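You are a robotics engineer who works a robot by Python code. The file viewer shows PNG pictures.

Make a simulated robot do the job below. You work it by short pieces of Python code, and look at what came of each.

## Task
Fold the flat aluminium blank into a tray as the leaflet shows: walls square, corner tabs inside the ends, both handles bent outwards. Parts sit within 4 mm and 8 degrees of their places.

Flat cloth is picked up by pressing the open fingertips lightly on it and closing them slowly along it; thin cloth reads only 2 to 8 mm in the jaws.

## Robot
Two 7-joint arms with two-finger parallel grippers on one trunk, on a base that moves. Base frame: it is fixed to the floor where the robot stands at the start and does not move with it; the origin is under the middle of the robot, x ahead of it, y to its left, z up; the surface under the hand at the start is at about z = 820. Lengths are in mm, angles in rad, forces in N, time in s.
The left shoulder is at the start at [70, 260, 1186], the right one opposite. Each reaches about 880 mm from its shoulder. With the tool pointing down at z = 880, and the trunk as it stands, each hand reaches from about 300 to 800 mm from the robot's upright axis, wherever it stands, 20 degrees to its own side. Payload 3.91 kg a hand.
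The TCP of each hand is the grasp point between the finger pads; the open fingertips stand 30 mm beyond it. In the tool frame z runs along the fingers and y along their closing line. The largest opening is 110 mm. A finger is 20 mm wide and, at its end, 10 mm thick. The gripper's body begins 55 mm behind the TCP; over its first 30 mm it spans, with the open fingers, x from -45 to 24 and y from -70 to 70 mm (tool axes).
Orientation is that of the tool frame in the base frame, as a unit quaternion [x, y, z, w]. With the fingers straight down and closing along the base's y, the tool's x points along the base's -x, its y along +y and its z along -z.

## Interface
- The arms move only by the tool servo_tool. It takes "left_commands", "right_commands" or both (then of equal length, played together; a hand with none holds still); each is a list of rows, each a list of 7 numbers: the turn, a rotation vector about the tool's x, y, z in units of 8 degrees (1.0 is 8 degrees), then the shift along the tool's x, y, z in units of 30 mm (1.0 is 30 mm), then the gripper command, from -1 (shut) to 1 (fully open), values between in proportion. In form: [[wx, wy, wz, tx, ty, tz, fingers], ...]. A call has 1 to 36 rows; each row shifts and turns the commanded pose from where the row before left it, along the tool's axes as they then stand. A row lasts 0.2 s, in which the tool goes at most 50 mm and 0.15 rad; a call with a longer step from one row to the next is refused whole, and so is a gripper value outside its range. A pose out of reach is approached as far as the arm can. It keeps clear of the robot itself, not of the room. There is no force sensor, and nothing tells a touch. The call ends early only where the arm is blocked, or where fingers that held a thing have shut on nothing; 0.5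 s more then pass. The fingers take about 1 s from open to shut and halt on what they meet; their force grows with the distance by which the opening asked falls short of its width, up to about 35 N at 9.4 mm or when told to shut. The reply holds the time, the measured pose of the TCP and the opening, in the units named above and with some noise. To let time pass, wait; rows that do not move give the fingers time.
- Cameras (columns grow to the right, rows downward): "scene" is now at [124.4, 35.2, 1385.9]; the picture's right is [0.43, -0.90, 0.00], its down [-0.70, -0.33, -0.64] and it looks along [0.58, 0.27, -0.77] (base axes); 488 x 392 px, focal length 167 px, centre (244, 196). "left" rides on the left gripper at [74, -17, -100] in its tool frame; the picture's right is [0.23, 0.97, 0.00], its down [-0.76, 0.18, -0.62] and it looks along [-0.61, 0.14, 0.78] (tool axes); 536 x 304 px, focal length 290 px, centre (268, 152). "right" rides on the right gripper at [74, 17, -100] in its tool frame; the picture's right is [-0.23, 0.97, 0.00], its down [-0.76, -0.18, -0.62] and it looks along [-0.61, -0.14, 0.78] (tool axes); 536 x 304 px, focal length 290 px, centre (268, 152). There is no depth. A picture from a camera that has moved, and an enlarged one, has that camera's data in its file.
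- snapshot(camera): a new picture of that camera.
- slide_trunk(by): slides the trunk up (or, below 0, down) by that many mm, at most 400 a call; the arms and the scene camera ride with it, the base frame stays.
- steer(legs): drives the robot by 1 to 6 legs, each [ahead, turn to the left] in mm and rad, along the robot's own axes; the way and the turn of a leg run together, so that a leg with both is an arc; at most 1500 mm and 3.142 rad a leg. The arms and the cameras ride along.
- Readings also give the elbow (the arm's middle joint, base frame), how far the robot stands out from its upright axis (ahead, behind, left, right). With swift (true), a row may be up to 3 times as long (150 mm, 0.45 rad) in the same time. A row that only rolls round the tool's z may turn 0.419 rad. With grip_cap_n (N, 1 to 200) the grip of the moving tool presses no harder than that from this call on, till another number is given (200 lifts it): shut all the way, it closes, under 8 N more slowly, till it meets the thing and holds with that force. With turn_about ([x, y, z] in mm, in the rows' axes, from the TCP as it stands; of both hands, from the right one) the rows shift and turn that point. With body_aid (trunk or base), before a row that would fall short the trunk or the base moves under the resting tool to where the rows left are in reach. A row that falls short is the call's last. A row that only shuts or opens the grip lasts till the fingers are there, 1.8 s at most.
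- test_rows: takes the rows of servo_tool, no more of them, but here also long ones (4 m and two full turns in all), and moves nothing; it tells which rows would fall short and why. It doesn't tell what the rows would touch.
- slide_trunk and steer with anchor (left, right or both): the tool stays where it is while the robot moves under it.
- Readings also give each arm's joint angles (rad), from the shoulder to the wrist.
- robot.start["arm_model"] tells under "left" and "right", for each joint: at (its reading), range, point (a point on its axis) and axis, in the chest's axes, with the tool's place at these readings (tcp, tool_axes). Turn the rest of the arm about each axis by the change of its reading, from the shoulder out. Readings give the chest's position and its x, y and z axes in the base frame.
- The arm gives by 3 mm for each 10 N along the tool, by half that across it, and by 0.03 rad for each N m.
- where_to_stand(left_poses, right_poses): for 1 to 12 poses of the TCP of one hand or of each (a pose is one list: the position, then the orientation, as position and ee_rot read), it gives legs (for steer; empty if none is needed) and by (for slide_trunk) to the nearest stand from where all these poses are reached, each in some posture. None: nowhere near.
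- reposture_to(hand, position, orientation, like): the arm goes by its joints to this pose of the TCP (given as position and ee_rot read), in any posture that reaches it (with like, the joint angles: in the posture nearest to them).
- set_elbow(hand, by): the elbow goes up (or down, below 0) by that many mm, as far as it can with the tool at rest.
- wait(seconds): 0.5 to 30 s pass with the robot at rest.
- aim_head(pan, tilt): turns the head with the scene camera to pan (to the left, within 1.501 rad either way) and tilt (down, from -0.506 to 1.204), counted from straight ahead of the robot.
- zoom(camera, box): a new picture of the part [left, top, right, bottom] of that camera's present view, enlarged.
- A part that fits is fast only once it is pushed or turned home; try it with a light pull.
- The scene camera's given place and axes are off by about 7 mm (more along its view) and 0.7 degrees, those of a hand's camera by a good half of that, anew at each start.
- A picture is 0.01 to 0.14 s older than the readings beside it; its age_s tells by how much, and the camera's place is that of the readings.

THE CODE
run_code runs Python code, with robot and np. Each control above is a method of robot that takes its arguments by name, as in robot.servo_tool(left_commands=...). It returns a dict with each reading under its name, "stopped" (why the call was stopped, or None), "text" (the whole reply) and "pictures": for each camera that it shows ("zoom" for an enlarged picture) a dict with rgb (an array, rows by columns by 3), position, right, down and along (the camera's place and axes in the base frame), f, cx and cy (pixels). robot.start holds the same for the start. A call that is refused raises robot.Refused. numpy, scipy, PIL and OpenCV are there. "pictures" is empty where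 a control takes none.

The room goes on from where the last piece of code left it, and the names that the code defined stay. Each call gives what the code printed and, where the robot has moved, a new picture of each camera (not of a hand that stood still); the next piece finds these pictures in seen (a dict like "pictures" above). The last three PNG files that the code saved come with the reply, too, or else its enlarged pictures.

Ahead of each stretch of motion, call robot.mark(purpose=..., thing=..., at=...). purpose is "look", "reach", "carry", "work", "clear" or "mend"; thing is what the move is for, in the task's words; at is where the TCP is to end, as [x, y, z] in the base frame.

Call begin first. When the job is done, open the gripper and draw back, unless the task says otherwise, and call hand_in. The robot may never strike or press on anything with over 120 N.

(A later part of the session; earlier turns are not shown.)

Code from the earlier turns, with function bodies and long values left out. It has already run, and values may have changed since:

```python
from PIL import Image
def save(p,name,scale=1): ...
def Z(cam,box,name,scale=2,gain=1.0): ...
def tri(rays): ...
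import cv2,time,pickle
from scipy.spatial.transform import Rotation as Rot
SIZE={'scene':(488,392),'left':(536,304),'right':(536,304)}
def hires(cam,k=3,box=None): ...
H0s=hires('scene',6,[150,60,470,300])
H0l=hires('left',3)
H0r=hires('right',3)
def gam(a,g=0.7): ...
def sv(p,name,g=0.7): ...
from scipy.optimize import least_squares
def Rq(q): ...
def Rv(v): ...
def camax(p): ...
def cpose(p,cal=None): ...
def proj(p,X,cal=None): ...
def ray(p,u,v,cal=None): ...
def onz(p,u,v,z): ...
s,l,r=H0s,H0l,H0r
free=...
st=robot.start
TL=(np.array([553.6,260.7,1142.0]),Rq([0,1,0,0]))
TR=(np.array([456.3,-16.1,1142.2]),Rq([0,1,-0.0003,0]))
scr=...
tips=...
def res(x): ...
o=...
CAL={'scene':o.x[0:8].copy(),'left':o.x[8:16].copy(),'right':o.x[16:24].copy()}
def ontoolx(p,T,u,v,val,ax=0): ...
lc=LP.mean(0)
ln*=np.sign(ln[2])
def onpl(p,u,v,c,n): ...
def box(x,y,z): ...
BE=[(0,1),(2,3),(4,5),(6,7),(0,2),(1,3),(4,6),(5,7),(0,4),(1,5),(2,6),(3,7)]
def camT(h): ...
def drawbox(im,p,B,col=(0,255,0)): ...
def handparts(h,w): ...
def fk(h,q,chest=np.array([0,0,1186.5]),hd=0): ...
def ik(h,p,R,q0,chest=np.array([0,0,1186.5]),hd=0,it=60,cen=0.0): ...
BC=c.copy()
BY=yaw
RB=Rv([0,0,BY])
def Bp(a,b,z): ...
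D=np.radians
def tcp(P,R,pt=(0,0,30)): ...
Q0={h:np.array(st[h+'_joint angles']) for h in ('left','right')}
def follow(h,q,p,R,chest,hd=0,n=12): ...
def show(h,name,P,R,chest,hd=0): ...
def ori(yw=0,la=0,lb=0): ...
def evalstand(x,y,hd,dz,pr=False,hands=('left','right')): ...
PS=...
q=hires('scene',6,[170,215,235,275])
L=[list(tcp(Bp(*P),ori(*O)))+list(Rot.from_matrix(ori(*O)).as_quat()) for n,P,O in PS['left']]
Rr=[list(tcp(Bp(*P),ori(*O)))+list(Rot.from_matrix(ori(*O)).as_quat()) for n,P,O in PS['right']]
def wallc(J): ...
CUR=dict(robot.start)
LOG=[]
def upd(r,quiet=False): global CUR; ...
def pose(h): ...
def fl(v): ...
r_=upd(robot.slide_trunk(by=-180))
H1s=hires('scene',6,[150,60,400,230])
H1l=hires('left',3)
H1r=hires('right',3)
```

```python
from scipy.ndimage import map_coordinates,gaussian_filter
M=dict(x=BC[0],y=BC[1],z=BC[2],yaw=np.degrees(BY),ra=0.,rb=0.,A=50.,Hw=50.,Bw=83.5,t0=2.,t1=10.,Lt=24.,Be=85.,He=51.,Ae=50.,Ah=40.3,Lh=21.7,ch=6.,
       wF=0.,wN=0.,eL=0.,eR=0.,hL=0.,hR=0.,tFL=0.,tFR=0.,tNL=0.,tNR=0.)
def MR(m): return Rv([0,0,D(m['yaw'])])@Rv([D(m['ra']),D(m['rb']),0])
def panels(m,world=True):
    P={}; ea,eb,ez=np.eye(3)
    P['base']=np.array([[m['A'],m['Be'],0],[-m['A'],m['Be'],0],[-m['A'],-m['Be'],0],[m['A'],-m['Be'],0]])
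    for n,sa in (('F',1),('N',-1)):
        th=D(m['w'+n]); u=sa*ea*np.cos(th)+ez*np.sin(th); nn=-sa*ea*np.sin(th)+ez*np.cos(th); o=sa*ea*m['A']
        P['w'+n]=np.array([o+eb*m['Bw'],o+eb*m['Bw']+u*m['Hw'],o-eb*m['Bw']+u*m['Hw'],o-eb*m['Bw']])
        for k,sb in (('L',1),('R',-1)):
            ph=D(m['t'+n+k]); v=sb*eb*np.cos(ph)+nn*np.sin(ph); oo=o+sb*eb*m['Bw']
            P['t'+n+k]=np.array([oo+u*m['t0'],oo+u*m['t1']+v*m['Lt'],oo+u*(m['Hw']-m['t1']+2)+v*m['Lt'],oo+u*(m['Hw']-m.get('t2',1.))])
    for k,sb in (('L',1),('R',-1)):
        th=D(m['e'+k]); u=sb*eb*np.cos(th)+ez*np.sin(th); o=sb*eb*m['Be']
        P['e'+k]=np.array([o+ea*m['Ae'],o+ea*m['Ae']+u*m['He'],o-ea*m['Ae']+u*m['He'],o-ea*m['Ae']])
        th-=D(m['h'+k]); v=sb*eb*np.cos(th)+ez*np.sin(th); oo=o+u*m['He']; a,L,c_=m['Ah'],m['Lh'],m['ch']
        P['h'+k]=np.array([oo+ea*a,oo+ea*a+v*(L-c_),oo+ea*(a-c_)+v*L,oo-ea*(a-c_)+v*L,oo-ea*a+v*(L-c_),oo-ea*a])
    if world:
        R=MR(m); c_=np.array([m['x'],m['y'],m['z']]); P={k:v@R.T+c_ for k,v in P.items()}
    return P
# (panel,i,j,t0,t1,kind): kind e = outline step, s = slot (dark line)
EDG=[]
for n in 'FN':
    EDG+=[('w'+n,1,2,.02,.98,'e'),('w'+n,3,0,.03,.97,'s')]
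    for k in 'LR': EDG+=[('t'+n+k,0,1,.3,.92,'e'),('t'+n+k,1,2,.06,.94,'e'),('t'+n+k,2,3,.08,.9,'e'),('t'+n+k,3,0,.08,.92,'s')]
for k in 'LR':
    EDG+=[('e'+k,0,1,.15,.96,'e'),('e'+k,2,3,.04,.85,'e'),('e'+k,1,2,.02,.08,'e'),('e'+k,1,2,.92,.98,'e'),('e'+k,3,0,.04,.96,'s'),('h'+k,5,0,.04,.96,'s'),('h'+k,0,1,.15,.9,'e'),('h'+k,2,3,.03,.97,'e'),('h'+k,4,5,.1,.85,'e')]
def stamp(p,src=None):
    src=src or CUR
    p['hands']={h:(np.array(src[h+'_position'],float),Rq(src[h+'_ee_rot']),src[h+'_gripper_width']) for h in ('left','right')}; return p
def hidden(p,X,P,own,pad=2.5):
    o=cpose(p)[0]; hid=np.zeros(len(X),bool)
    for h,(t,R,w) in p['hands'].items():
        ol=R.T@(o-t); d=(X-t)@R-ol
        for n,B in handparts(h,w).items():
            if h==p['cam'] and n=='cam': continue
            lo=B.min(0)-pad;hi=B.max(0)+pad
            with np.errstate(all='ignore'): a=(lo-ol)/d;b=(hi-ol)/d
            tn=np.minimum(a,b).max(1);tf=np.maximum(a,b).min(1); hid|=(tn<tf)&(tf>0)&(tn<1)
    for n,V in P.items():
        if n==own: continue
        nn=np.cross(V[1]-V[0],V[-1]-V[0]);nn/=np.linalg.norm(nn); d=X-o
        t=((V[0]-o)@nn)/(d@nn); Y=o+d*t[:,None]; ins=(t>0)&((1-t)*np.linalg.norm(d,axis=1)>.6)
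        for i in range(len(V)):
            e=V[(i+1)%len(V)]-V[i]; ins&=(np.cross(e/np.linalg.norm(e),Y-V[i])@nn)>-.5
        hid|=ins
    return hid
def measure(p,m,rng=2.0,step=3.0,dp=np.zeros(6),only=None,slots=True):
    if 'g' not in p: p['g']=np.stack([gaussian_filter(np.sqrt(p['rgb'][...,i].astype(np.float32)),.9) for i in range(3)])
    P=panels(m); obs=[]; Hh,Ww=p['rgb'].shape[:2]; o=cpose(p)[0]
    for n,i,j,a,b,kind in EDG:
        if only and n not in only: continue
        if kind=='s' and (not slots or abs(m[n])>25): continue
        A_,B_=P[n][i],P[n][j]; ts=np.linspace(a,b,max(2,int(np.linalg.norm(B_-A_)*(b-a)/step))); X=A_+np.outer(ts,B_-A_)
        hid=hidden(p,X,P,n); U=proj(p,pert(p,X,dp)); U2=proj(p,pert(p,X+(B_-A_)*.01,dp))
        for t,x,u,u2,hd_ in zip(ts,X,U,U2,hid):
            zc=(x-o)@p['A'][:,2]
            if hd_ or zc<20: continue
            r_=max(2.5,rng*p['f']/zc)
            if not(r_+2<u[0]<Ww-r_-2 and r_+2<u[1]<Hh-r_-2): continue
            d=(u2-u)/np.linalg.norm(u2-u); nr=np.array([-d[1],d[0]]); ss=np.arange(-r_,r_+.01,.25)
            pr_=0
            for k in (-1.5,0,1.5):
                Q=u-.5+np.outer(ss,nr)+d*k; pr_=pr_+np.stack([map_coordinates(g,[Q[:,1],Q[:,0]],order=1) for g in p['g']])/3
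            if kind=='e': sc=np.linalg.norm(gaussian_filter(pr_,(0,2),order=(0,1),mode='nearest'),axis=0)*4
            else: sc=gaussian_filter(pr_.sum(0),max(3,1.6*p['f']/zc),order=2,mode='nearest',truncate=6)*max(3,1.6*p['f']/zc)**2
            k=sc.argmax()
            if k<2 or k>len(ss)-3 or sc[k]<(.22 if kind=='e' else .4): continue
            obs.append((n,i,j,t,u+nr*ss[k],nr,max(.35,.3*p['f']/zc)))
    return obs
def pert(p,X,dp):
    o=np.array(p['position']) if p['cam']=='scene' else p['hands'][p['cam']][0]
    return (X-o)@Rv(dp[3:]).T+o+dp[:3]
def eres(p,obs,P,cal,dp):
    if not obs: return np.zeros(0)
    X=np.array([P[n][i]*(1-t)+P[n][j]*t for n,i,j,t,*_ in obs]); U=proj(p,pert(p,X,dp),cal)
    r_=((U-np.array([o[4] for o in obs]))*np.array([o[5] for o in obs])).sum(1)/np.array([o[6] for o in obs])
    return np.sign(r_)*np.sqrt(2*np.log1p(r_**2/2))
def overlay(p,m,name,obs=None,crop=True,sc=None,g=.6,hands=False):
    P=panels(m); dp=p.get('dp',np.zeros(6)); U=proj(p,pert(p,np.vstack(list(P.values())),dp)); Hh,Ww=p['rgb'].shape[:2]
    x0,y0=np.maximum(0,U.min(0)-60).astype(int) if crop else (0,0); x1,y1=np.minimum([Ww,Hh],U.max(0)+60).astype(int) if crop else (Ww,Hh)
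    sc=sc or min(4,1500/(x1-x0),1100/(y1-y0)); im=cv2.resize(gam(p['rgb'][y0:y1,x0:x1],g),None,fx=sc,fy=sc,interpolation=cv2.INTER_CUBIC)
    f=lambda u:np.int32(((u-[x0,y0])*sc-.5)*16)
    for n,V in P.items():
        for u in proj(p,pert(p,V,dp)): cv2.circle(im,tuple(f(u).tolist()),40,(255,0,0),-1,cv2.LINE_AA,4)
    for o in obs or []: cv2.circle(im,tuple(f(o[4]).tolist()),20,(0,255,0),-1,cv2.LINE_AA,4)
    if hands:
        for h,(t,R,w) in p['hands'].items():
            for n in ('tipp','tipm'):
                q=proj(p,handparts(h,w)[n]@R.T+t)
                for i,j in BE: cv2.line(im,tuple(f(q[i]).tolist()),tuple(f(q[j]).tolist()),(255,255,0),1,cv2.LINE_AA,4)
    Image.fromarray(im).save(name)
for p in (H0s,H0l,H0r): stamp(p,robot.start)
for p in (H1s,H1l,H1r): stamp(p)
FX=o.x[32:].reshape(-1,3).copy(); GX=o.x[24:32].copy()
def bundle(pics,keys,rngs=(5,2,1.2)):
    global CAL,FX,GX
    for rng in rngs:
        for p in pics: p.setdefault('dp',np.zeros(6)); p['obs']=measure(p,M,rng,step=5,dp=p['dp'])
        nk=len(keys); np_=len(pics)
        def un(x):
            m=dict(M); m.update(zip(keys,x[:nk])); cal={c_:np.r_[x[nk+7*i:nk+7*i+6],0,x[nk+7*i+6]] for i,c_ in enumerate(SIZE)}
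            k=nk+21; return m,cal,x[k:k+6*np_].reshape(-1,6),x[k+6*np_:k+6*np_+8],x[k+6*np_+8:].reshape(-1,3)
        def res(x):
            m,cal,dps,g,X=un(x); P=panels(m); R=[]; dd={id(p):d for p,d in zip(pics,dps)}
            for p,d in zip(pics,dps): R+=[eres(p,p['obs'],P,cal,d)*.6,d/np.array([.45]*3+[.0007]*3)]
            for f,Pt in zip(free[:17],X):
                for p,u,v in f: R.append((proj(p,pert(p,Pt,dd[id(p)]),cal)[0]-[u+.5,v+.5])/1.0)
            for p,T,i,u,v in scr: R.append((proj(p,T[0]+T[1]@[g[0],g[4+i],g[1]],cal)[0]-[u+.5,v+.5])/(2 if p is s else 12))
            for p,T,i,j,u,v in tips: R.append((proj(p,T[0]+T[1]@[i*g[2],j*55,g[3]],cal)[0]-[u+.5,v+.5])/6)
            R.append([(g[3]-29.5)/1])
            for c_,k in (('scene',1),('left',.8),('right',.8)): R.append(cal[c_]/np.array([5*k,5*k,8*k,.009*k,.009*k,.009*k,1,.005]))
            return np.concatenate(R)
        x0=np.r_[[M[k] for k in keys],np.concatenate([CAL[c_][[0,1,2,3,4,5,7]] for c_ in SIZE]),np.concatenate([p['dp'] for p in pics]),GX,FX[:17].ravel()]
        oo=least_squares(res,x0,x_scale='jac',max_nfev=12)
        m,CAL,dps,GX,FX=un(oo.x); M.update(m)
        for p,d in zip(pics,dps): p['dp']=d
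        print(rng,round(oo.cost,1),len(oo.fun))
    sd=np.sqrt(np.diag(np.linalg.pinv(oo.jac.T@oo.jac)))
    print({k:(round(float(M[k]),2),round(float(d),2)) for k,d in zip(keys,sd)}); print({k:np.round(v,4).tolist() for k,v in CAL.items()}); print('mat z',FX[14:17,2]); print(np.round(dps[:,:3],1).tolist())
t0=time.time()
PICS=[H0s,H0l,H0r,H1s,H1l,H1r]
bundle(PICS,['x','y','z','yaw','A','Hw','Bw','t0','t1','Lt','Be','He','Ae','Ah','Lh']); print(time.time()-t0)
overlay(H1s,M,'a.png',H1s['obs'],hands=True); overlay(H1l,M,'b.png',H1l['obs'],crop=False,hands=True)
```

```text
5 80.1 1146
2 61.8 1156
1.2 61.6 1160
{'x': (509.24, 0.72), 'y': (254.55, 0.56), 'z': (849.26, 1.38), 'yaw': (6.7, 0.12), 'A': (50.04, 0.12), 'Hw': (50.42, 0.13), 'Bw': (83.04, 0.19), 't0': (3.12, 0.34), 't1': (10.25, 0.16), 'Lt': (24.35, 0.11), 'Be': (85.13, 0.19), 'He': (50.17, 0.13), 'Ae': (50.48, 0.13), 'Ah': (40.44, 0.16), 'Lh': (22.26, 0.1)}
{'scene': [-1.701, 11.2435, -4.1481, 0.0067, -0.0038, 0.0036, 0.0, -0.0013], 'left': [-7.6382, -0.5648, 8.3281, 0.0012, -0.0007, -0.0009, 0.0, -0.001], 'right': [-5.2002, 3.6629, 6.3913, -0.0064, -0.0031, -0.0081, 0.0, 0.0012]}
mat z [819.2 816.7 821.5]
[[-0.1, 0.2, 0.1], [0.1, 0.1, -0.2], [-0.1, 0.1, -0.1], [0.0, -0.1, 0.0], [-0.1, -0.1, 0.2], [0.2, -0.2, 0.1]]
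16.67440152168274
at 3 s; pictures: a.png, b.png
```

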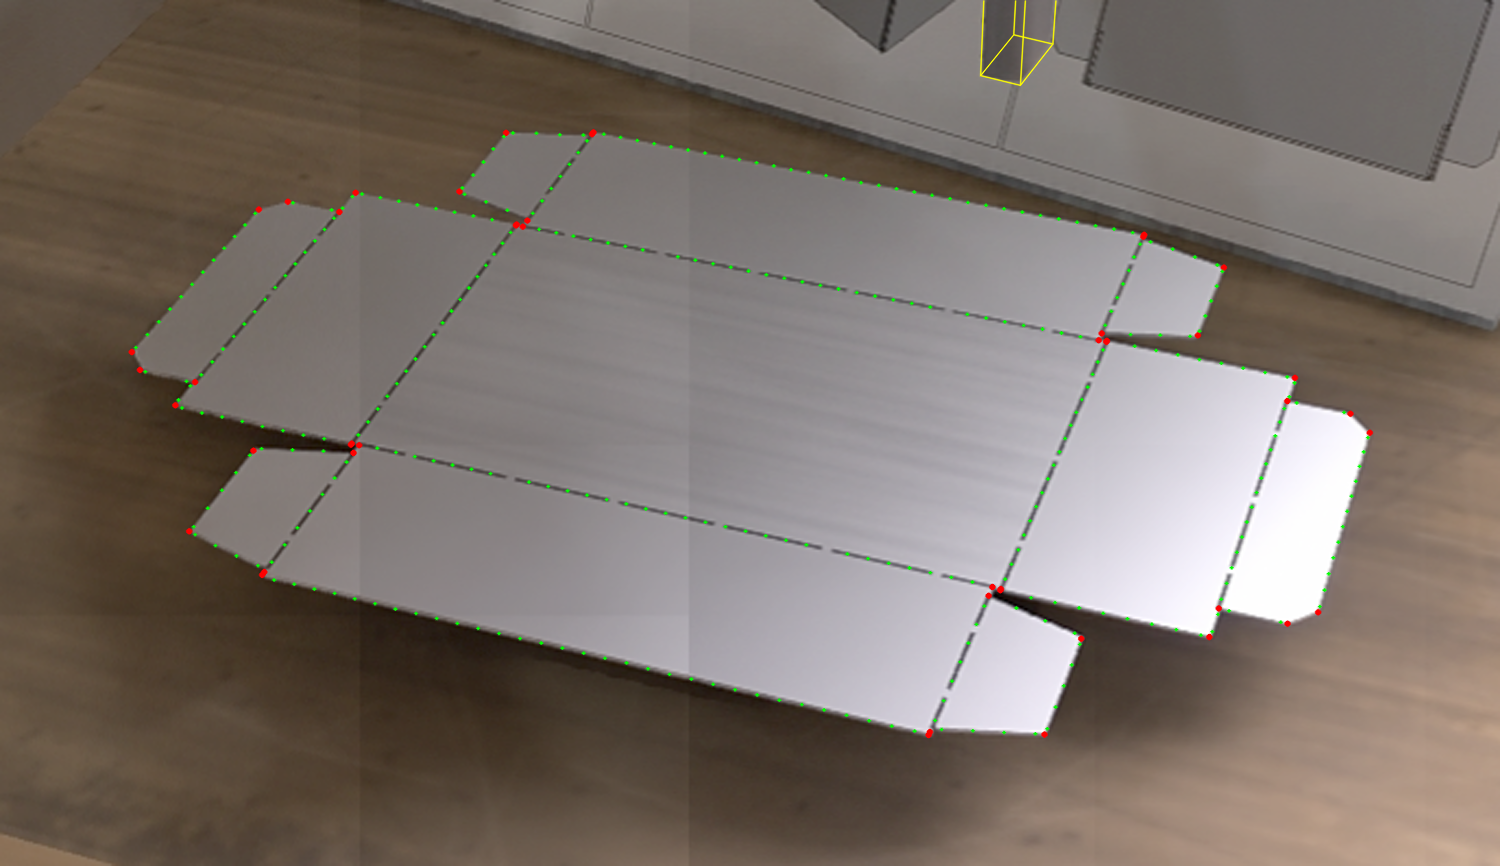

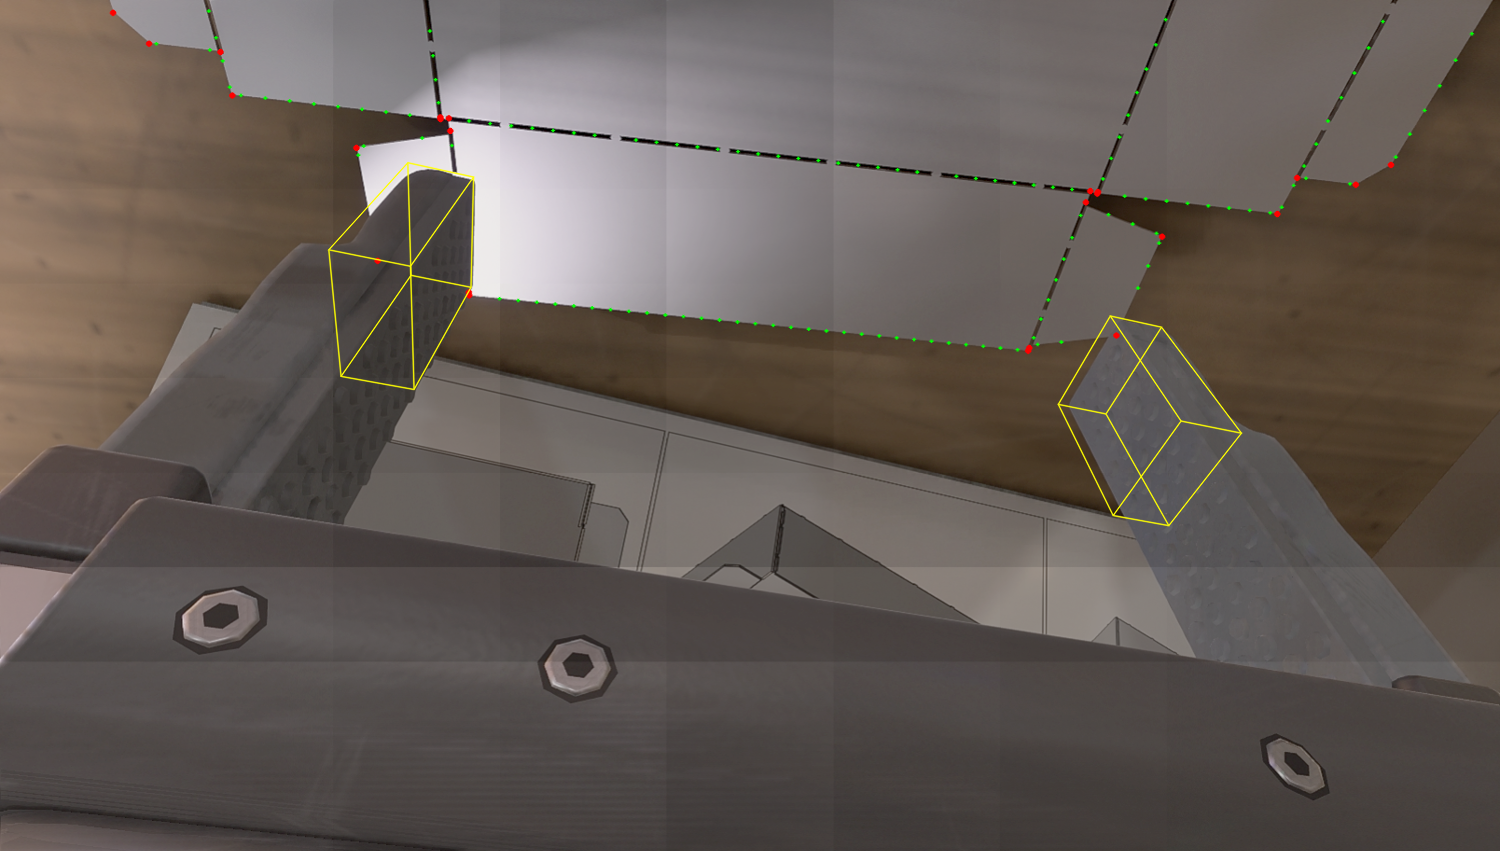

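```python
def setB():
    global BC,BY,RB
    BC=np.array([M['x'],M['y'],M['z']]); BY=D(M['yaw']); RB=Rv([0,0,BY])
setB()
def toB(X): return (np.asarray(X)-BC)@RB
CMD={'left':(TL[0]-[0,0,180],TL[1],110.),'right':(TR[0]-[0,0,180],TR[1],110.)}
def seg(a,b,n=None,v=30,w=.14,ease=True):
    rv=Rot.from_matrix(b[1]@a[1].T).as_rotvec(); k=1.3 if ease else 1
    n=n or max(1,int(np.ceil(k*max(np.linalg.norm(b[0]-a[0])/v,np.linalg.norm(rv)/w))))
    ts=np.linspace(0,1,n+1)[1:]
    if ease: ts=.5*ts+.5*(3*ts**2-2*ts**3)
    return [(a[0]+(b[0]-a[0])*t,Rv(rv*t)@a[1],a[2]+(b[2]-a[2])*t) for t in ts]
def rows(start,path):
    p,R,_=start; out=[]
    for p2,R2,w in path:
        out.append(fl(np.r_[Rot.from_matrix(R.T@R2).as_rotvec()/D(8),R.T@(p2-p)/30,np.clip(w/55-1,-1,1)])); p,R=p2,R2
    return out
def at(P,O,w,pt=(0,0,30)):
    R=ori(*O); return (tcp(Bp(*P),R,pt),R,w)
def sim(h,path,hd=None,ch=None):
    q=np.array(CUR[h+'_joint angles']); ch=np.array(CUR['chest position']) if ch is None else ch; hd=CUR['robot x, y, heading'][2] if hd is None else hd; E=0;Wc=999;Lc=999;Tz=9999
    for p,R,w in path:
        q,e,J=ik(h,p,R,q,ch,hd,it=20); E=max(E,e); Wc=min(Wc,wallc(J))
        V=np.vstack(list(handparts(h,w).values()))@R.T+p; Tz=min(Tz,V[:,2].min()); V=V[(V[:,1]>40)&(V[:,2]<1120)]
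        if len(V): Lc=min(Lc,((V-lc)@ln).min())
    print('sim',h,len(path),'q',np.round(q,2).tolist(),'err %.1f wall %.0f leaflet %.0f lowest %.0f'%(E,Wc,Lc,Tz),'elb',J[3])
def mk(paths):
    n=max(len(v) for v in paths.values())
    return {h+'_commands':rows(CMD[h],v+[v[-1]]*(n-len(v))) for h,v in paths.items()}
def test(**paths):
    for h,v in paths.items(): sim(h,v)
    print(robot.test_rows(**mk(paths))['text'])
def err(h):
    p,R=pose(h); return (p-CMD[h][0])@RB,np.degrees(Rot.from_matrix(R@CMD[h][1].T).as_rotvec()@RB)
def go(kw={},**paths):
    r_=robot.servo_tool(**mk(paths),**kw); upd(r_)
    for h,v in paths.items(): CMD[h]=v[-1]
    if r_.get('stopped'): print(r_['text'])
    for h in CMD: print(' off',h,*err(h))
    return r_
pL=seg(CMD['left'],at((-5,70,75),(-90,0,5),110),14); pR=seg(CMD['right'],at((0,-130,70),(-90,0,-28),56),14)
test(left=pL,right=pR)
sim('left',pL[-1:],hd=.5); sim('right',pR[-1:],hd=.5)
```

```text
sim left 14 q [2.41, 0.7, -2.18, 1.82, -1.31, 0.62, 1.14] err 0.1 wall 76 leaflet 136 lowest 923 elb [ 286.2  486.5 1221.7]
sim right 14 q [1.95, -0.0, -1.58, 1.32, -1.14, 0.5, -1.73] err 0.0 wall 594 leaflet 125 lowest 915 elb [ 422.4 -225.7 1145.8]
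every row is in reach
sim left 1 q [2.25, -0.06, -2.25, 1.19, -1.06, 0.94, 0.9] err 0.0 wall 188 leaflet 146 lowest 923 elb [ 227.4  368.6 1226.8]
sim right 1 q [2.04, 0.69, -1.65, 1.96, -1.12, 0.34, -1.32] err 0.0 wall 594 leaflet 125 lowest 915 elb [ 534.5 -251.5 1146.5]
at 3 s; pictures: scene
```

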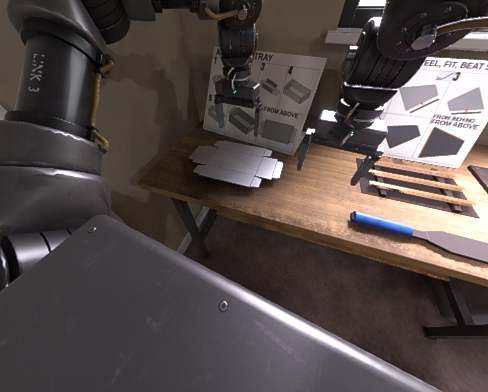

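```python
def look(cams=('scene','left','right'),k=3):
    out=[]
    for c_ in cams:
        if c_=='scene':
            b=dict(robot.snapshot(camera='scene')['pictures']['scene'],cam='scene'); U=proj(b,box((-115,115),(-175,175),(-30,85))@RB.T+BC)
            out.append(stamp(hires('scene',6,list(U.min(0))+list(U.max(0)))))
        else: out.append(stamp(hires(c_,k,[0,0,536,250])))
    return out
robot.mark(purpose='reach',thing='aluminium blank',at=fl(pL[-1][0]))
go(left=pL,right=pR)
V2=look()
for p,n in zip(V2,'abc'): overlay(p,M,n+'.png',crop=False,hands=True)
```

```text
left [495.4, 325.9, 953.4] w 109.8 q [2.464, 0.677, -2.286, 1.831, -1.23, 0.654, 1.157] elb [277.9, 480.3, 1233.3]
right [526.2, 111.9, 946.2] w 55.3 q [1.951, -0.01, -1.58, 1.311, -1.14, 0.503, -1.73] elb [421.1, -223.7, 1145.4]
t 6.4 [-1.3, 1.0, 0.003] [0.0, 1.1, 1006.8] [590.0, 284.0, 562.0, 323.0]
 off left [-0.4 -0.1 -0.7] [-0.1  0.2 -0. ]
 off right [0.2 0.4 0.5] [-0.  -0.1 -0. ]
at 6 s; pictures: scene, right, left, a.png, b.png, c.png
```

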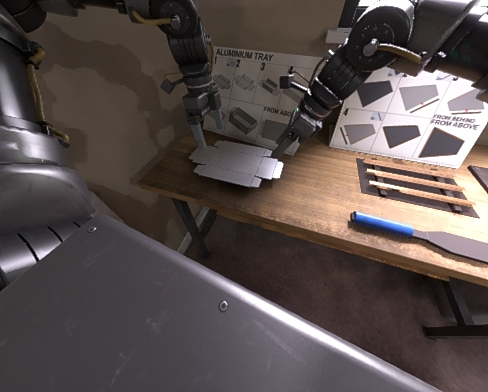

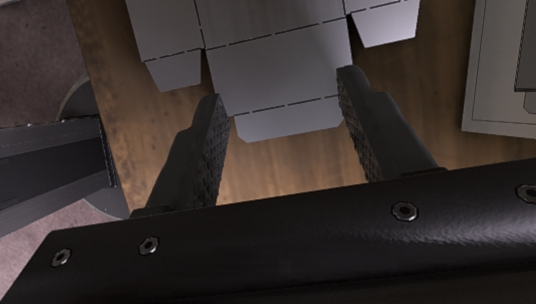

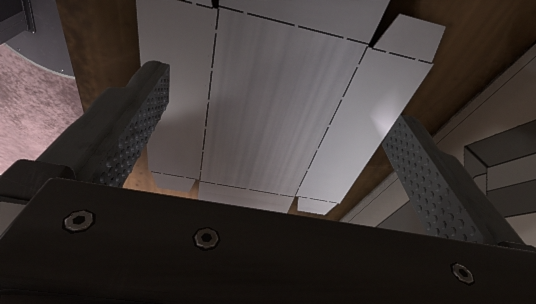

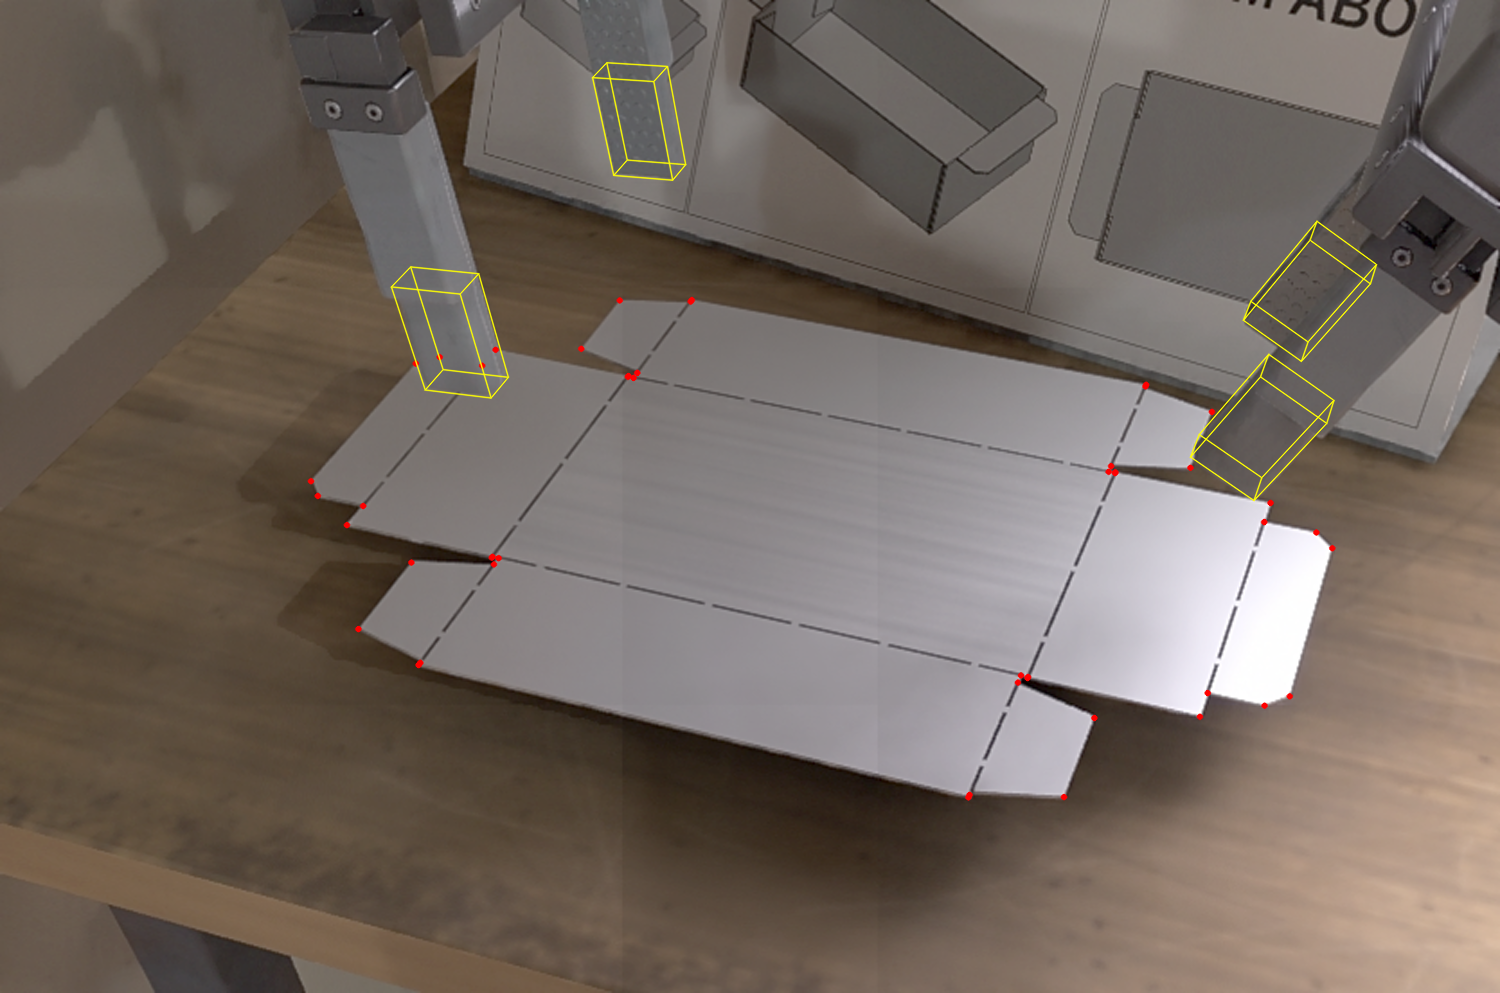

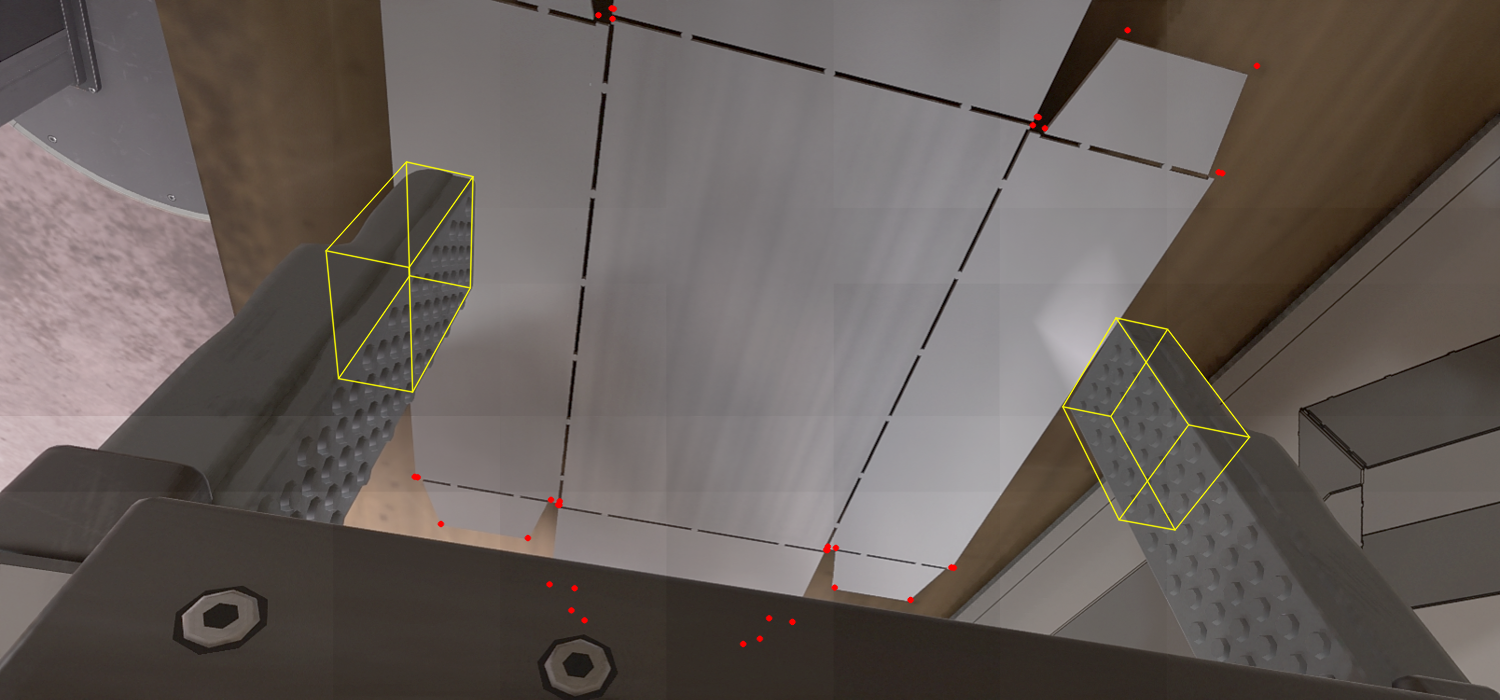

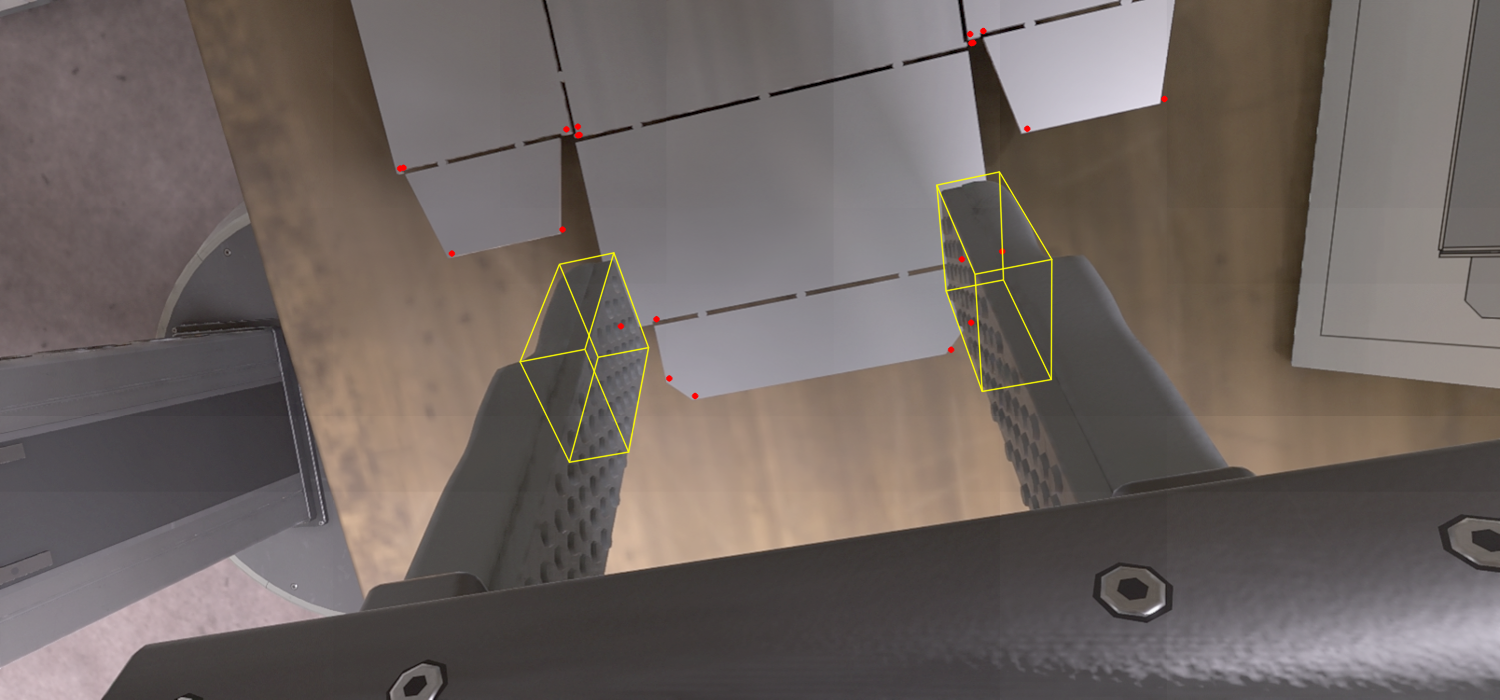

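```python
robot.mark(purpose='reach',thing='aluminium blank',at=fl(CMD['left'][0]))
r_=upd(robot.steer(legs=[[0,0.5]],anchor='both'))
for h in CMD: print(' off',h,*err(h))
V3=look()
for p,n in zip(V3,'abc'): overlay(p,M,n+'.png',crop=False,hands=True)
```

```text
left [495.4, 325.4, 953.6] w 109.8 q [2.232, -0.054, -2.218, 1.169, -1.115, 0.927, 0.859] elb [228.9, 367.6, 1224.2]
right [526.6, 111.1, 946.3] w 55.3 q [1.93, 0.688, -1.466, 1.95, -1.267, 0.311, -1.349] elb [543.6, -247.1, 1118.2]
t 11.3 [-1.9, 0.9, 0.494] [0.1, 0.7, 1006.8] [662.0, 284.0, 325.0, 545.0]
 off left [-0.5 -0.6 -0.5] [-0.3  0.1  0.3]
 off right [ 0.5 -0.4  0.6] [ 0.  -0.2  0.1]
at 11 s; pictures: scene, a.png, b.png, c.png
```

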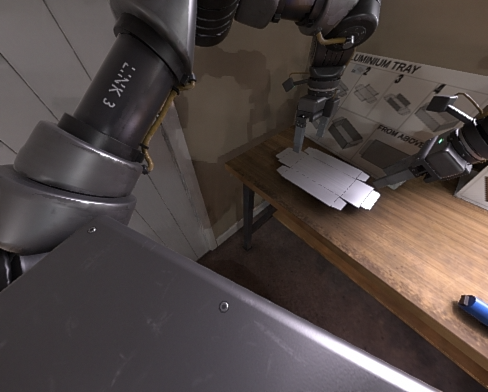

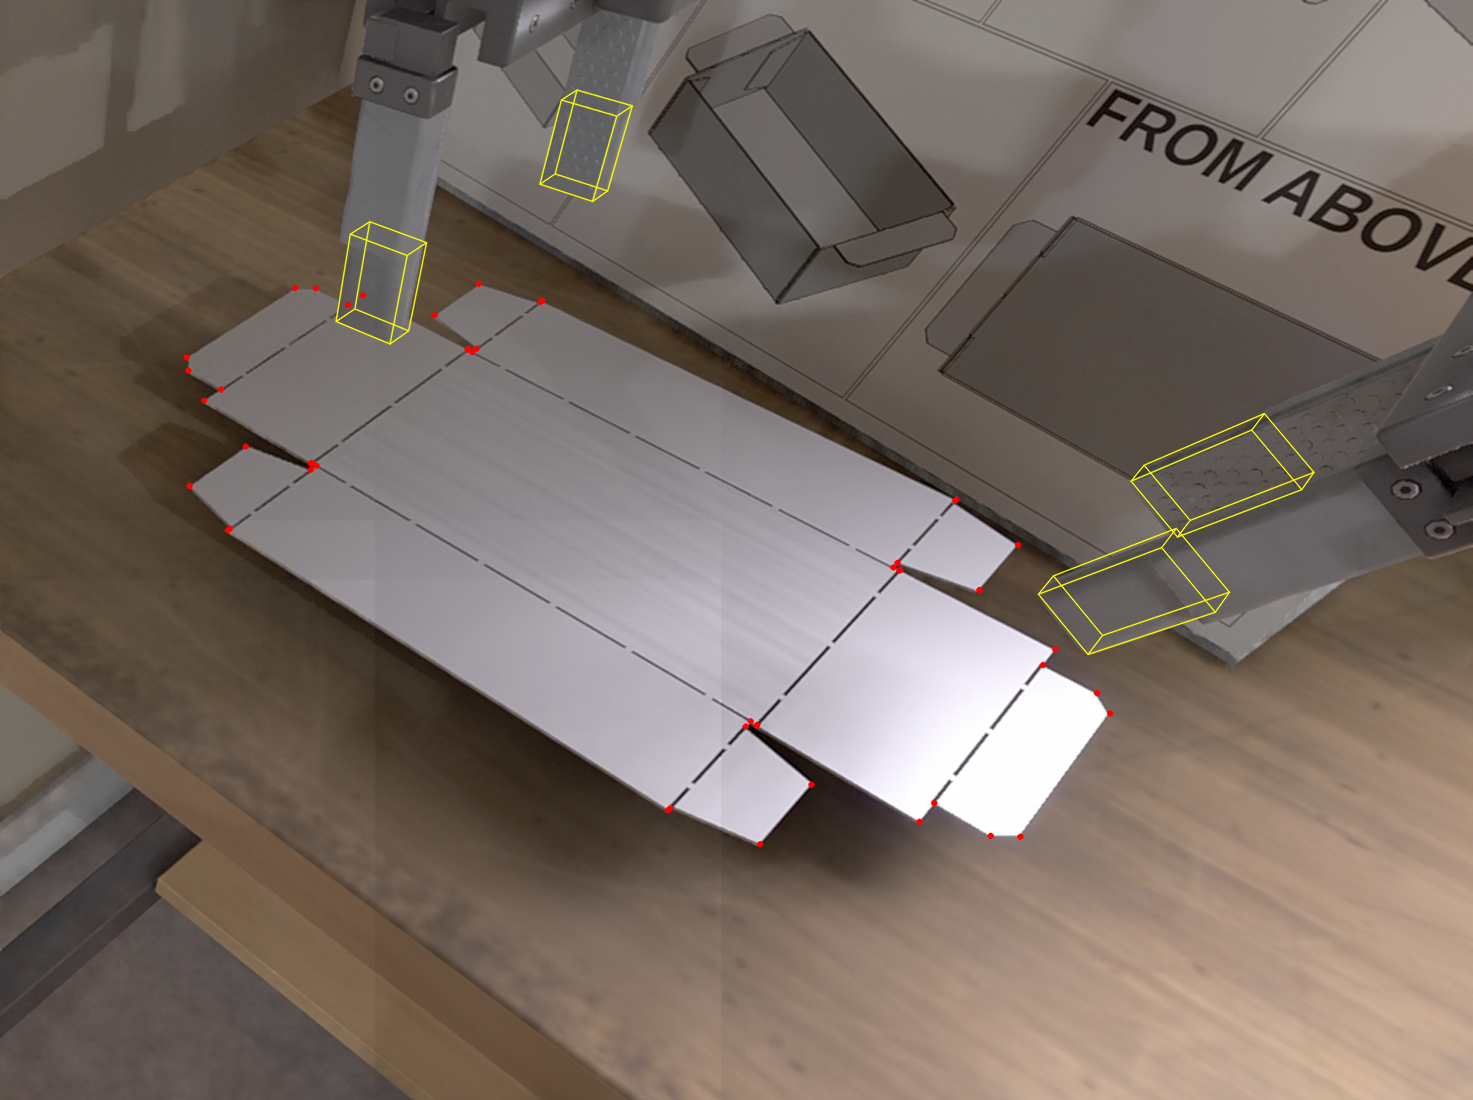

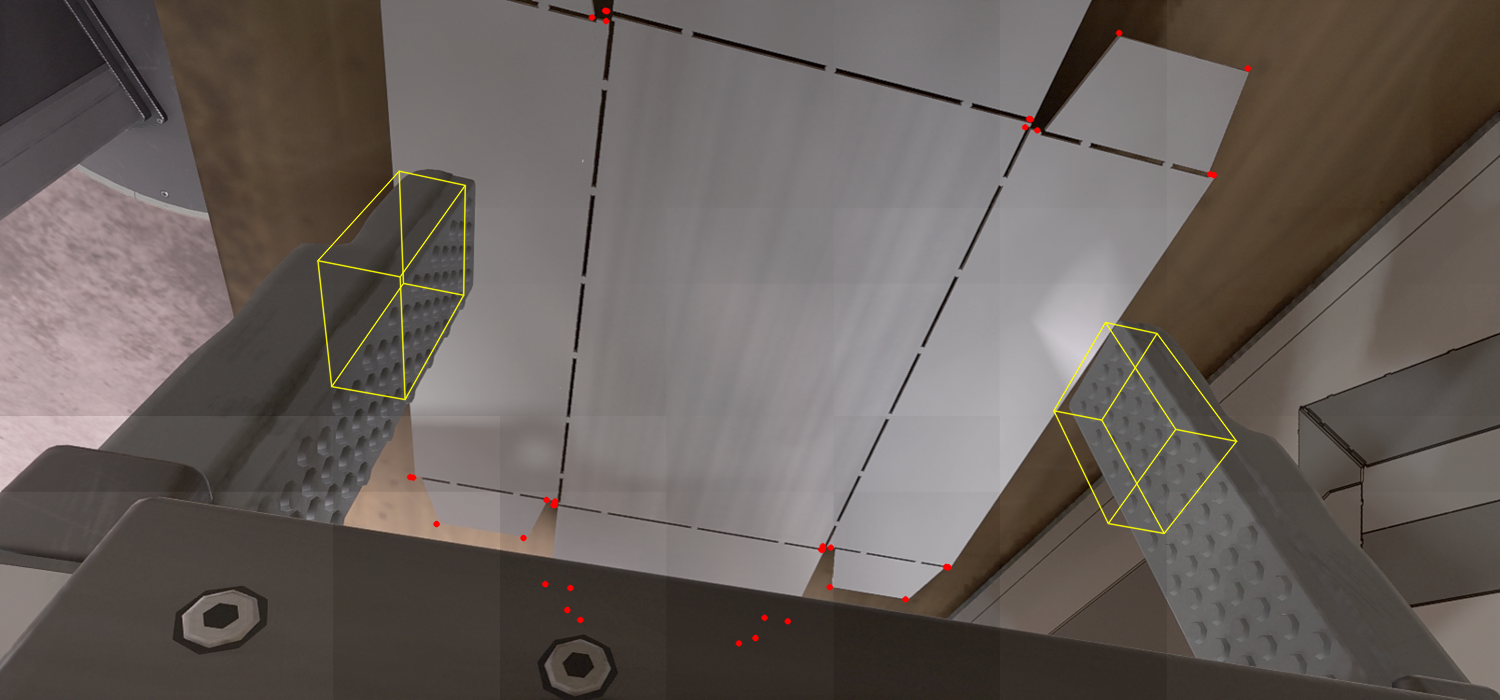

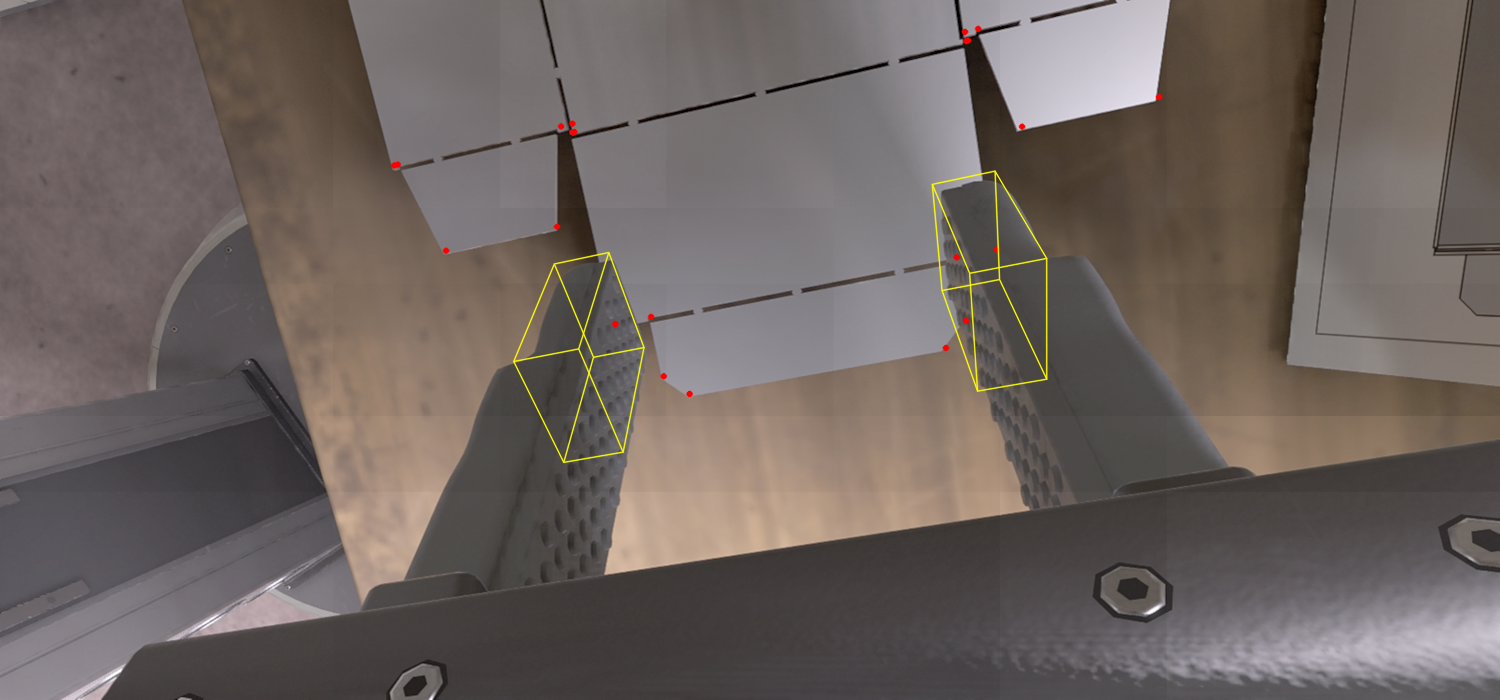

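```python
PICS=[H0s,H0l,H0r,H1s,H1l,H1r]+V2[1:]+V3
t0=time.time()
bundle(PICS,['x','y','z','yaw','A','Hw','Bw','t0','t1','Lt','Be','He','Ae','Ah','Lh'],rngs=(2.5,1.2)); print(time.time()-t0)
Hd=hires('scene',4,[0,0,300,270]); sv(Hd,'a.png',.55)
print(onz(Hd,216*4,246*4,0),onz(Hd,197*4,257*4,0))
for p in (H0l,H1l,V2[1],V3[1],H0r,H1r,V2[2],V3[2]):
    t,R,w=p['hands'][p['cam']]; print(R.T@(p['position']-t),np.round(Rot.from_matrix(camT(p['cam'])[1].T@R.T@p['A']).as_rotvec(),4).tolist())
```

```text
2.5 107.5 2025
1.2 106.9 2048
{'x': (508.8, 0.25), 'y': (253.95, 0.25), 'z': (849.33, 0.82), 'yaw': (6.63, 0.07), 'A': (49.95, 0.07), 'Hw': (50.31, 0.08), 'Bw': (82.91, 0.11), 't0': (3.34, 0.22), 't1': (10.15, 0.11), 'Lt': (24.26, 0.07), 'Be': (85.04, 0.11), 'He': (50.03, 0.08), 'Ae': (50.37, 0.08), 'Ah': (40.34, 0.13), 'Lh': (22.19, 0.07)}
{'scene': [-2.1378, 11.4519, -4.972, 0.0068, -0.0028, 0.0046, 0.0, 0.0006], 'left': [-7.7803, -0.5729, 7.6564, 0.0028, -0.0024, -0.0004, 0.0, -0.0], 'right': [-5.0911, 3.3862, 6.2593, -0.0052, -0.0043, -0.0065, 0.0, 0.0015]}
mat z [819.9 818.2 822. ]
[[-0.1, 0.2, 0.2], [-0.0, -0.0, 0.2], [-0.0, 0.2, 0.0], [-0.0, -0.0, 0.2], [-0.1, -0.1, 0.6], [0.3, -0.1, 0.2], [-0.2, -0.9, -0.6], [-0.5, -0.2, 0.1], [-0.0, 0.1, -0.1], [0.9, 0.7, -0.5], [-0.2, -0.0, -0.2]]
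21.825304985046387
[215.2 630.6   0. ] [ 62.9 639.6  -0. ]
[  73.4  -18.1 -100.4] [0.0, -0.0003, -0.0001]
[  73.5  -17.1 -100.8] [0.0014, 0.0005, -0.0016]
[ 73.1 -17.6 -99.2] [-0.0008, 0.0019, -0.0029]
[ 74.5 -16.1 -99.5] [0.001, -0.0005, 0.0005]
[  73.8   17.1 -100.2] [0.0006, 0.0018, 0.003]
[  74.2   16.4 -100.7] [-0.0007, 0.0022, 0.0031]
[  73.3   17.4 -100.3] [-0.0003, -0.0014, 0.0001]
[  72.7   18.2 -100.1] [0.0012, -0.0017, 0.0004]
at 11 s; pictures: a.png
```

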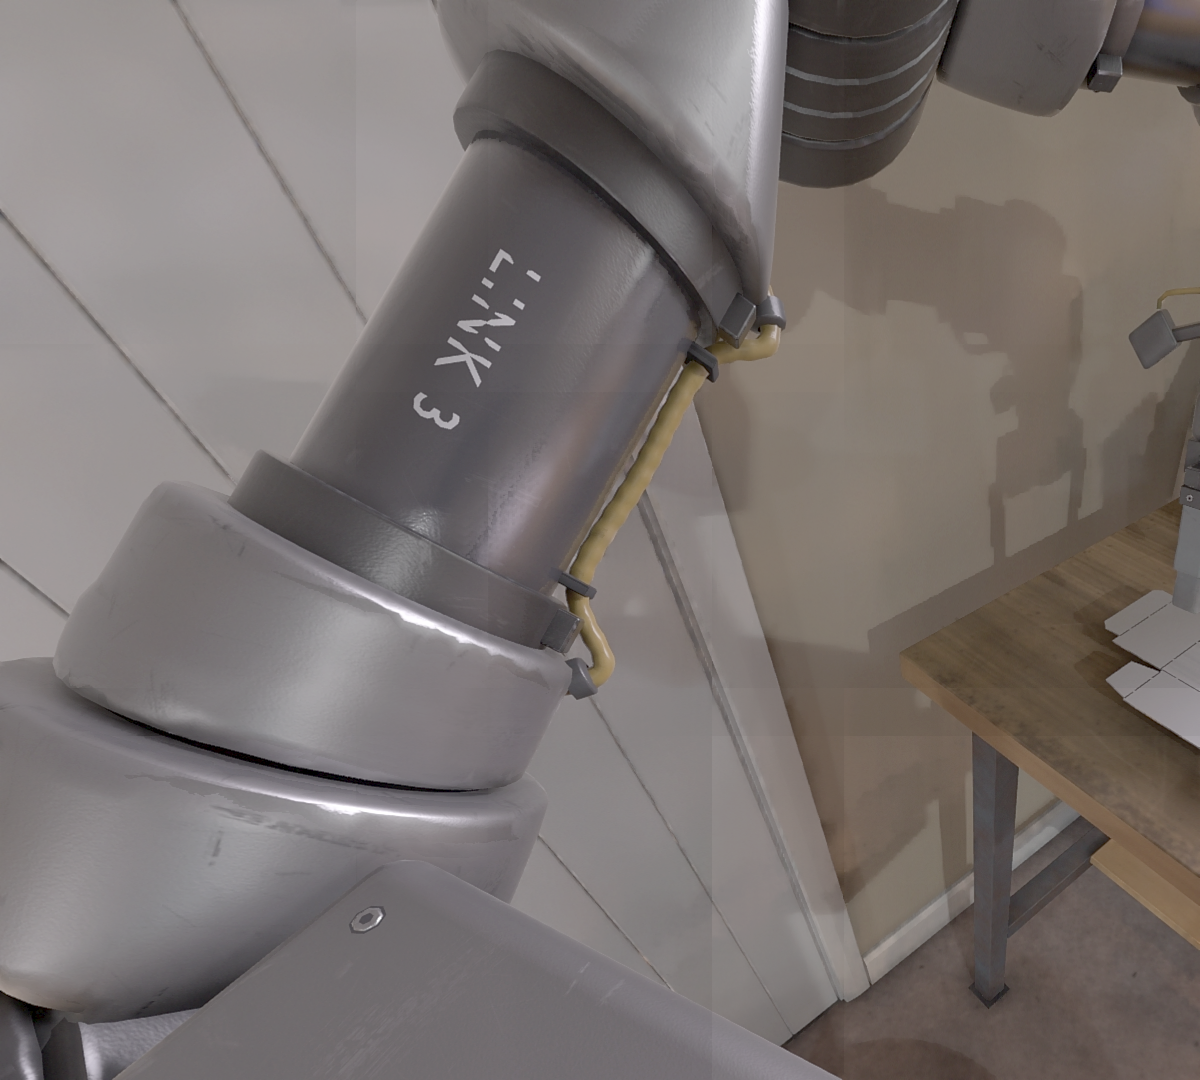

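```python
M.update(A=50.,Hw=50.2,Bw=83.,t0=3.2,t1=10.1,Lt=24.1,Be=85.,He=50.,Ae=50.2,Ah=40.2,Lh=22.1,t2=1.5); setB()
def give(R,F,pt):
    """commanded offset (base frame) for the tool to exert F (blank axes) at tool point pt"""
    f=R.T@RB@np.array(F,float); pt=np.array(pt,float)
    return R@(f*[.15,.15,.3]+np.cross(np.cross(pt,f)*3e-5,pt))
def hold(h,b,lean,w,F=0,up=0,a=0):
    pt=(-10,0,30) if h=='right' else (10,0,30)
    p,R,w=at((a,b,up),(-90,0,lean),w,pt); return (p+give(R,(0,0,-F),pt),R,w)
def endpose(h,b0,L,th,s_,phi,w,dn=0,dt=0,a=0):
    """side face of the fingers under a flap hinged at |b|=b0, flap angle th; dn pushes along the face normal, dt along the flap's way"""
    sg=1 if h=='left' else -1; f=np.array([np.sin(D(phi)),np.cos(D(phi))]); n=np.array([-f[1],f[0]])
    e=np.array([np.cos(D(th)),np.sin(D(th))]); tg=np.array([-e[1],e[0]])
    T=(L*e-s_*f if th<90-phi else (L-s_)*e)+dn*n+(dt-.6)*tg
    return at((a,sg*(b0+T[0]),T[1]-.3),(-90,0,sg*phi),w,(-10*sg,0,30))
def handgap(a,b):
    from scipy.spatial import cKDTree
    g=np.linspace(0,1,7); U=np.array([[i,j,k] for i in g for j in g for k in g if min(i,j,k)==0 or max(i,j,k)==1])
    def cl(h,P): return np.vstack([B[0]+U@np.array([B[4]-B[0],B[2]-B[0],B[1]-B[0]]) for B in handparts(h,P[2]).values()])@P[1].T+P[0]
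    return cKDTree(cl('left',a)).query(cl('right',b))[0].min()
def spline(P,n):
    """flowing path through poses P (first = start): Bezier on position, slerp on orientation to the last"""
    from math import comb
    ts=np.linspace(0,1,n+1)[1:]; ts=.35*ts+.65*(3*ts**2-2*ts**3); k=len(P)-1; rv=[Rot.from_matrix(p[1]@P[0][1].T).as_rotvec() for p in P]; out=[]
    for t in ts:
        B=[comb(k,i)*t**i*(1-t)**(k-i) for i in range(k+1)]
        out.append((sum(b*p[0] for b,p in zip(B,P)),Rv(sum(b*v for b,v in zip(B,rv)))@P[0][1],sum(b*p[2] for b,p in zip(B,P))))
    return out
PHI=33
pL=spline([CMD['left'],endpose('left',83,24,0,-55,PHI,110,-3),endpose('left',83,24,0,-12,PHI,110,-3)],10)
pR=spline([CMD['right'],hold('right',35,-28,56,up=55),hold('right',40,-28,56,up=6)],10)
test(left=pL,right=pR); print([round(handgap(a,b)) for a,b in zip(pL,pR)],handgap(endpose('left',83,24,100,8,PHI,110),pR[-1]))
```

```text
sim left 10 q [1.95, 0.29, -2.1, 1.16, -0.9, 0.98, 0.76] err 0.0 wall 53 leaflet 113 lowest 846 elb [ 207.6  500.6 1129.4]
sim right 10 q [1.81, 0.23, -1.57, 1.53, -1.15, 0.16, -1.37] err 0.0 wall 414 leaflet 125 lowest 855 elb [ 532.   -71.  1097.7]
every row is in reach
[142, 138, 131, 121, 105, 90, 79, 70, 65, 61] 28.724848227082923
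at 11 s; pictures: scene
```

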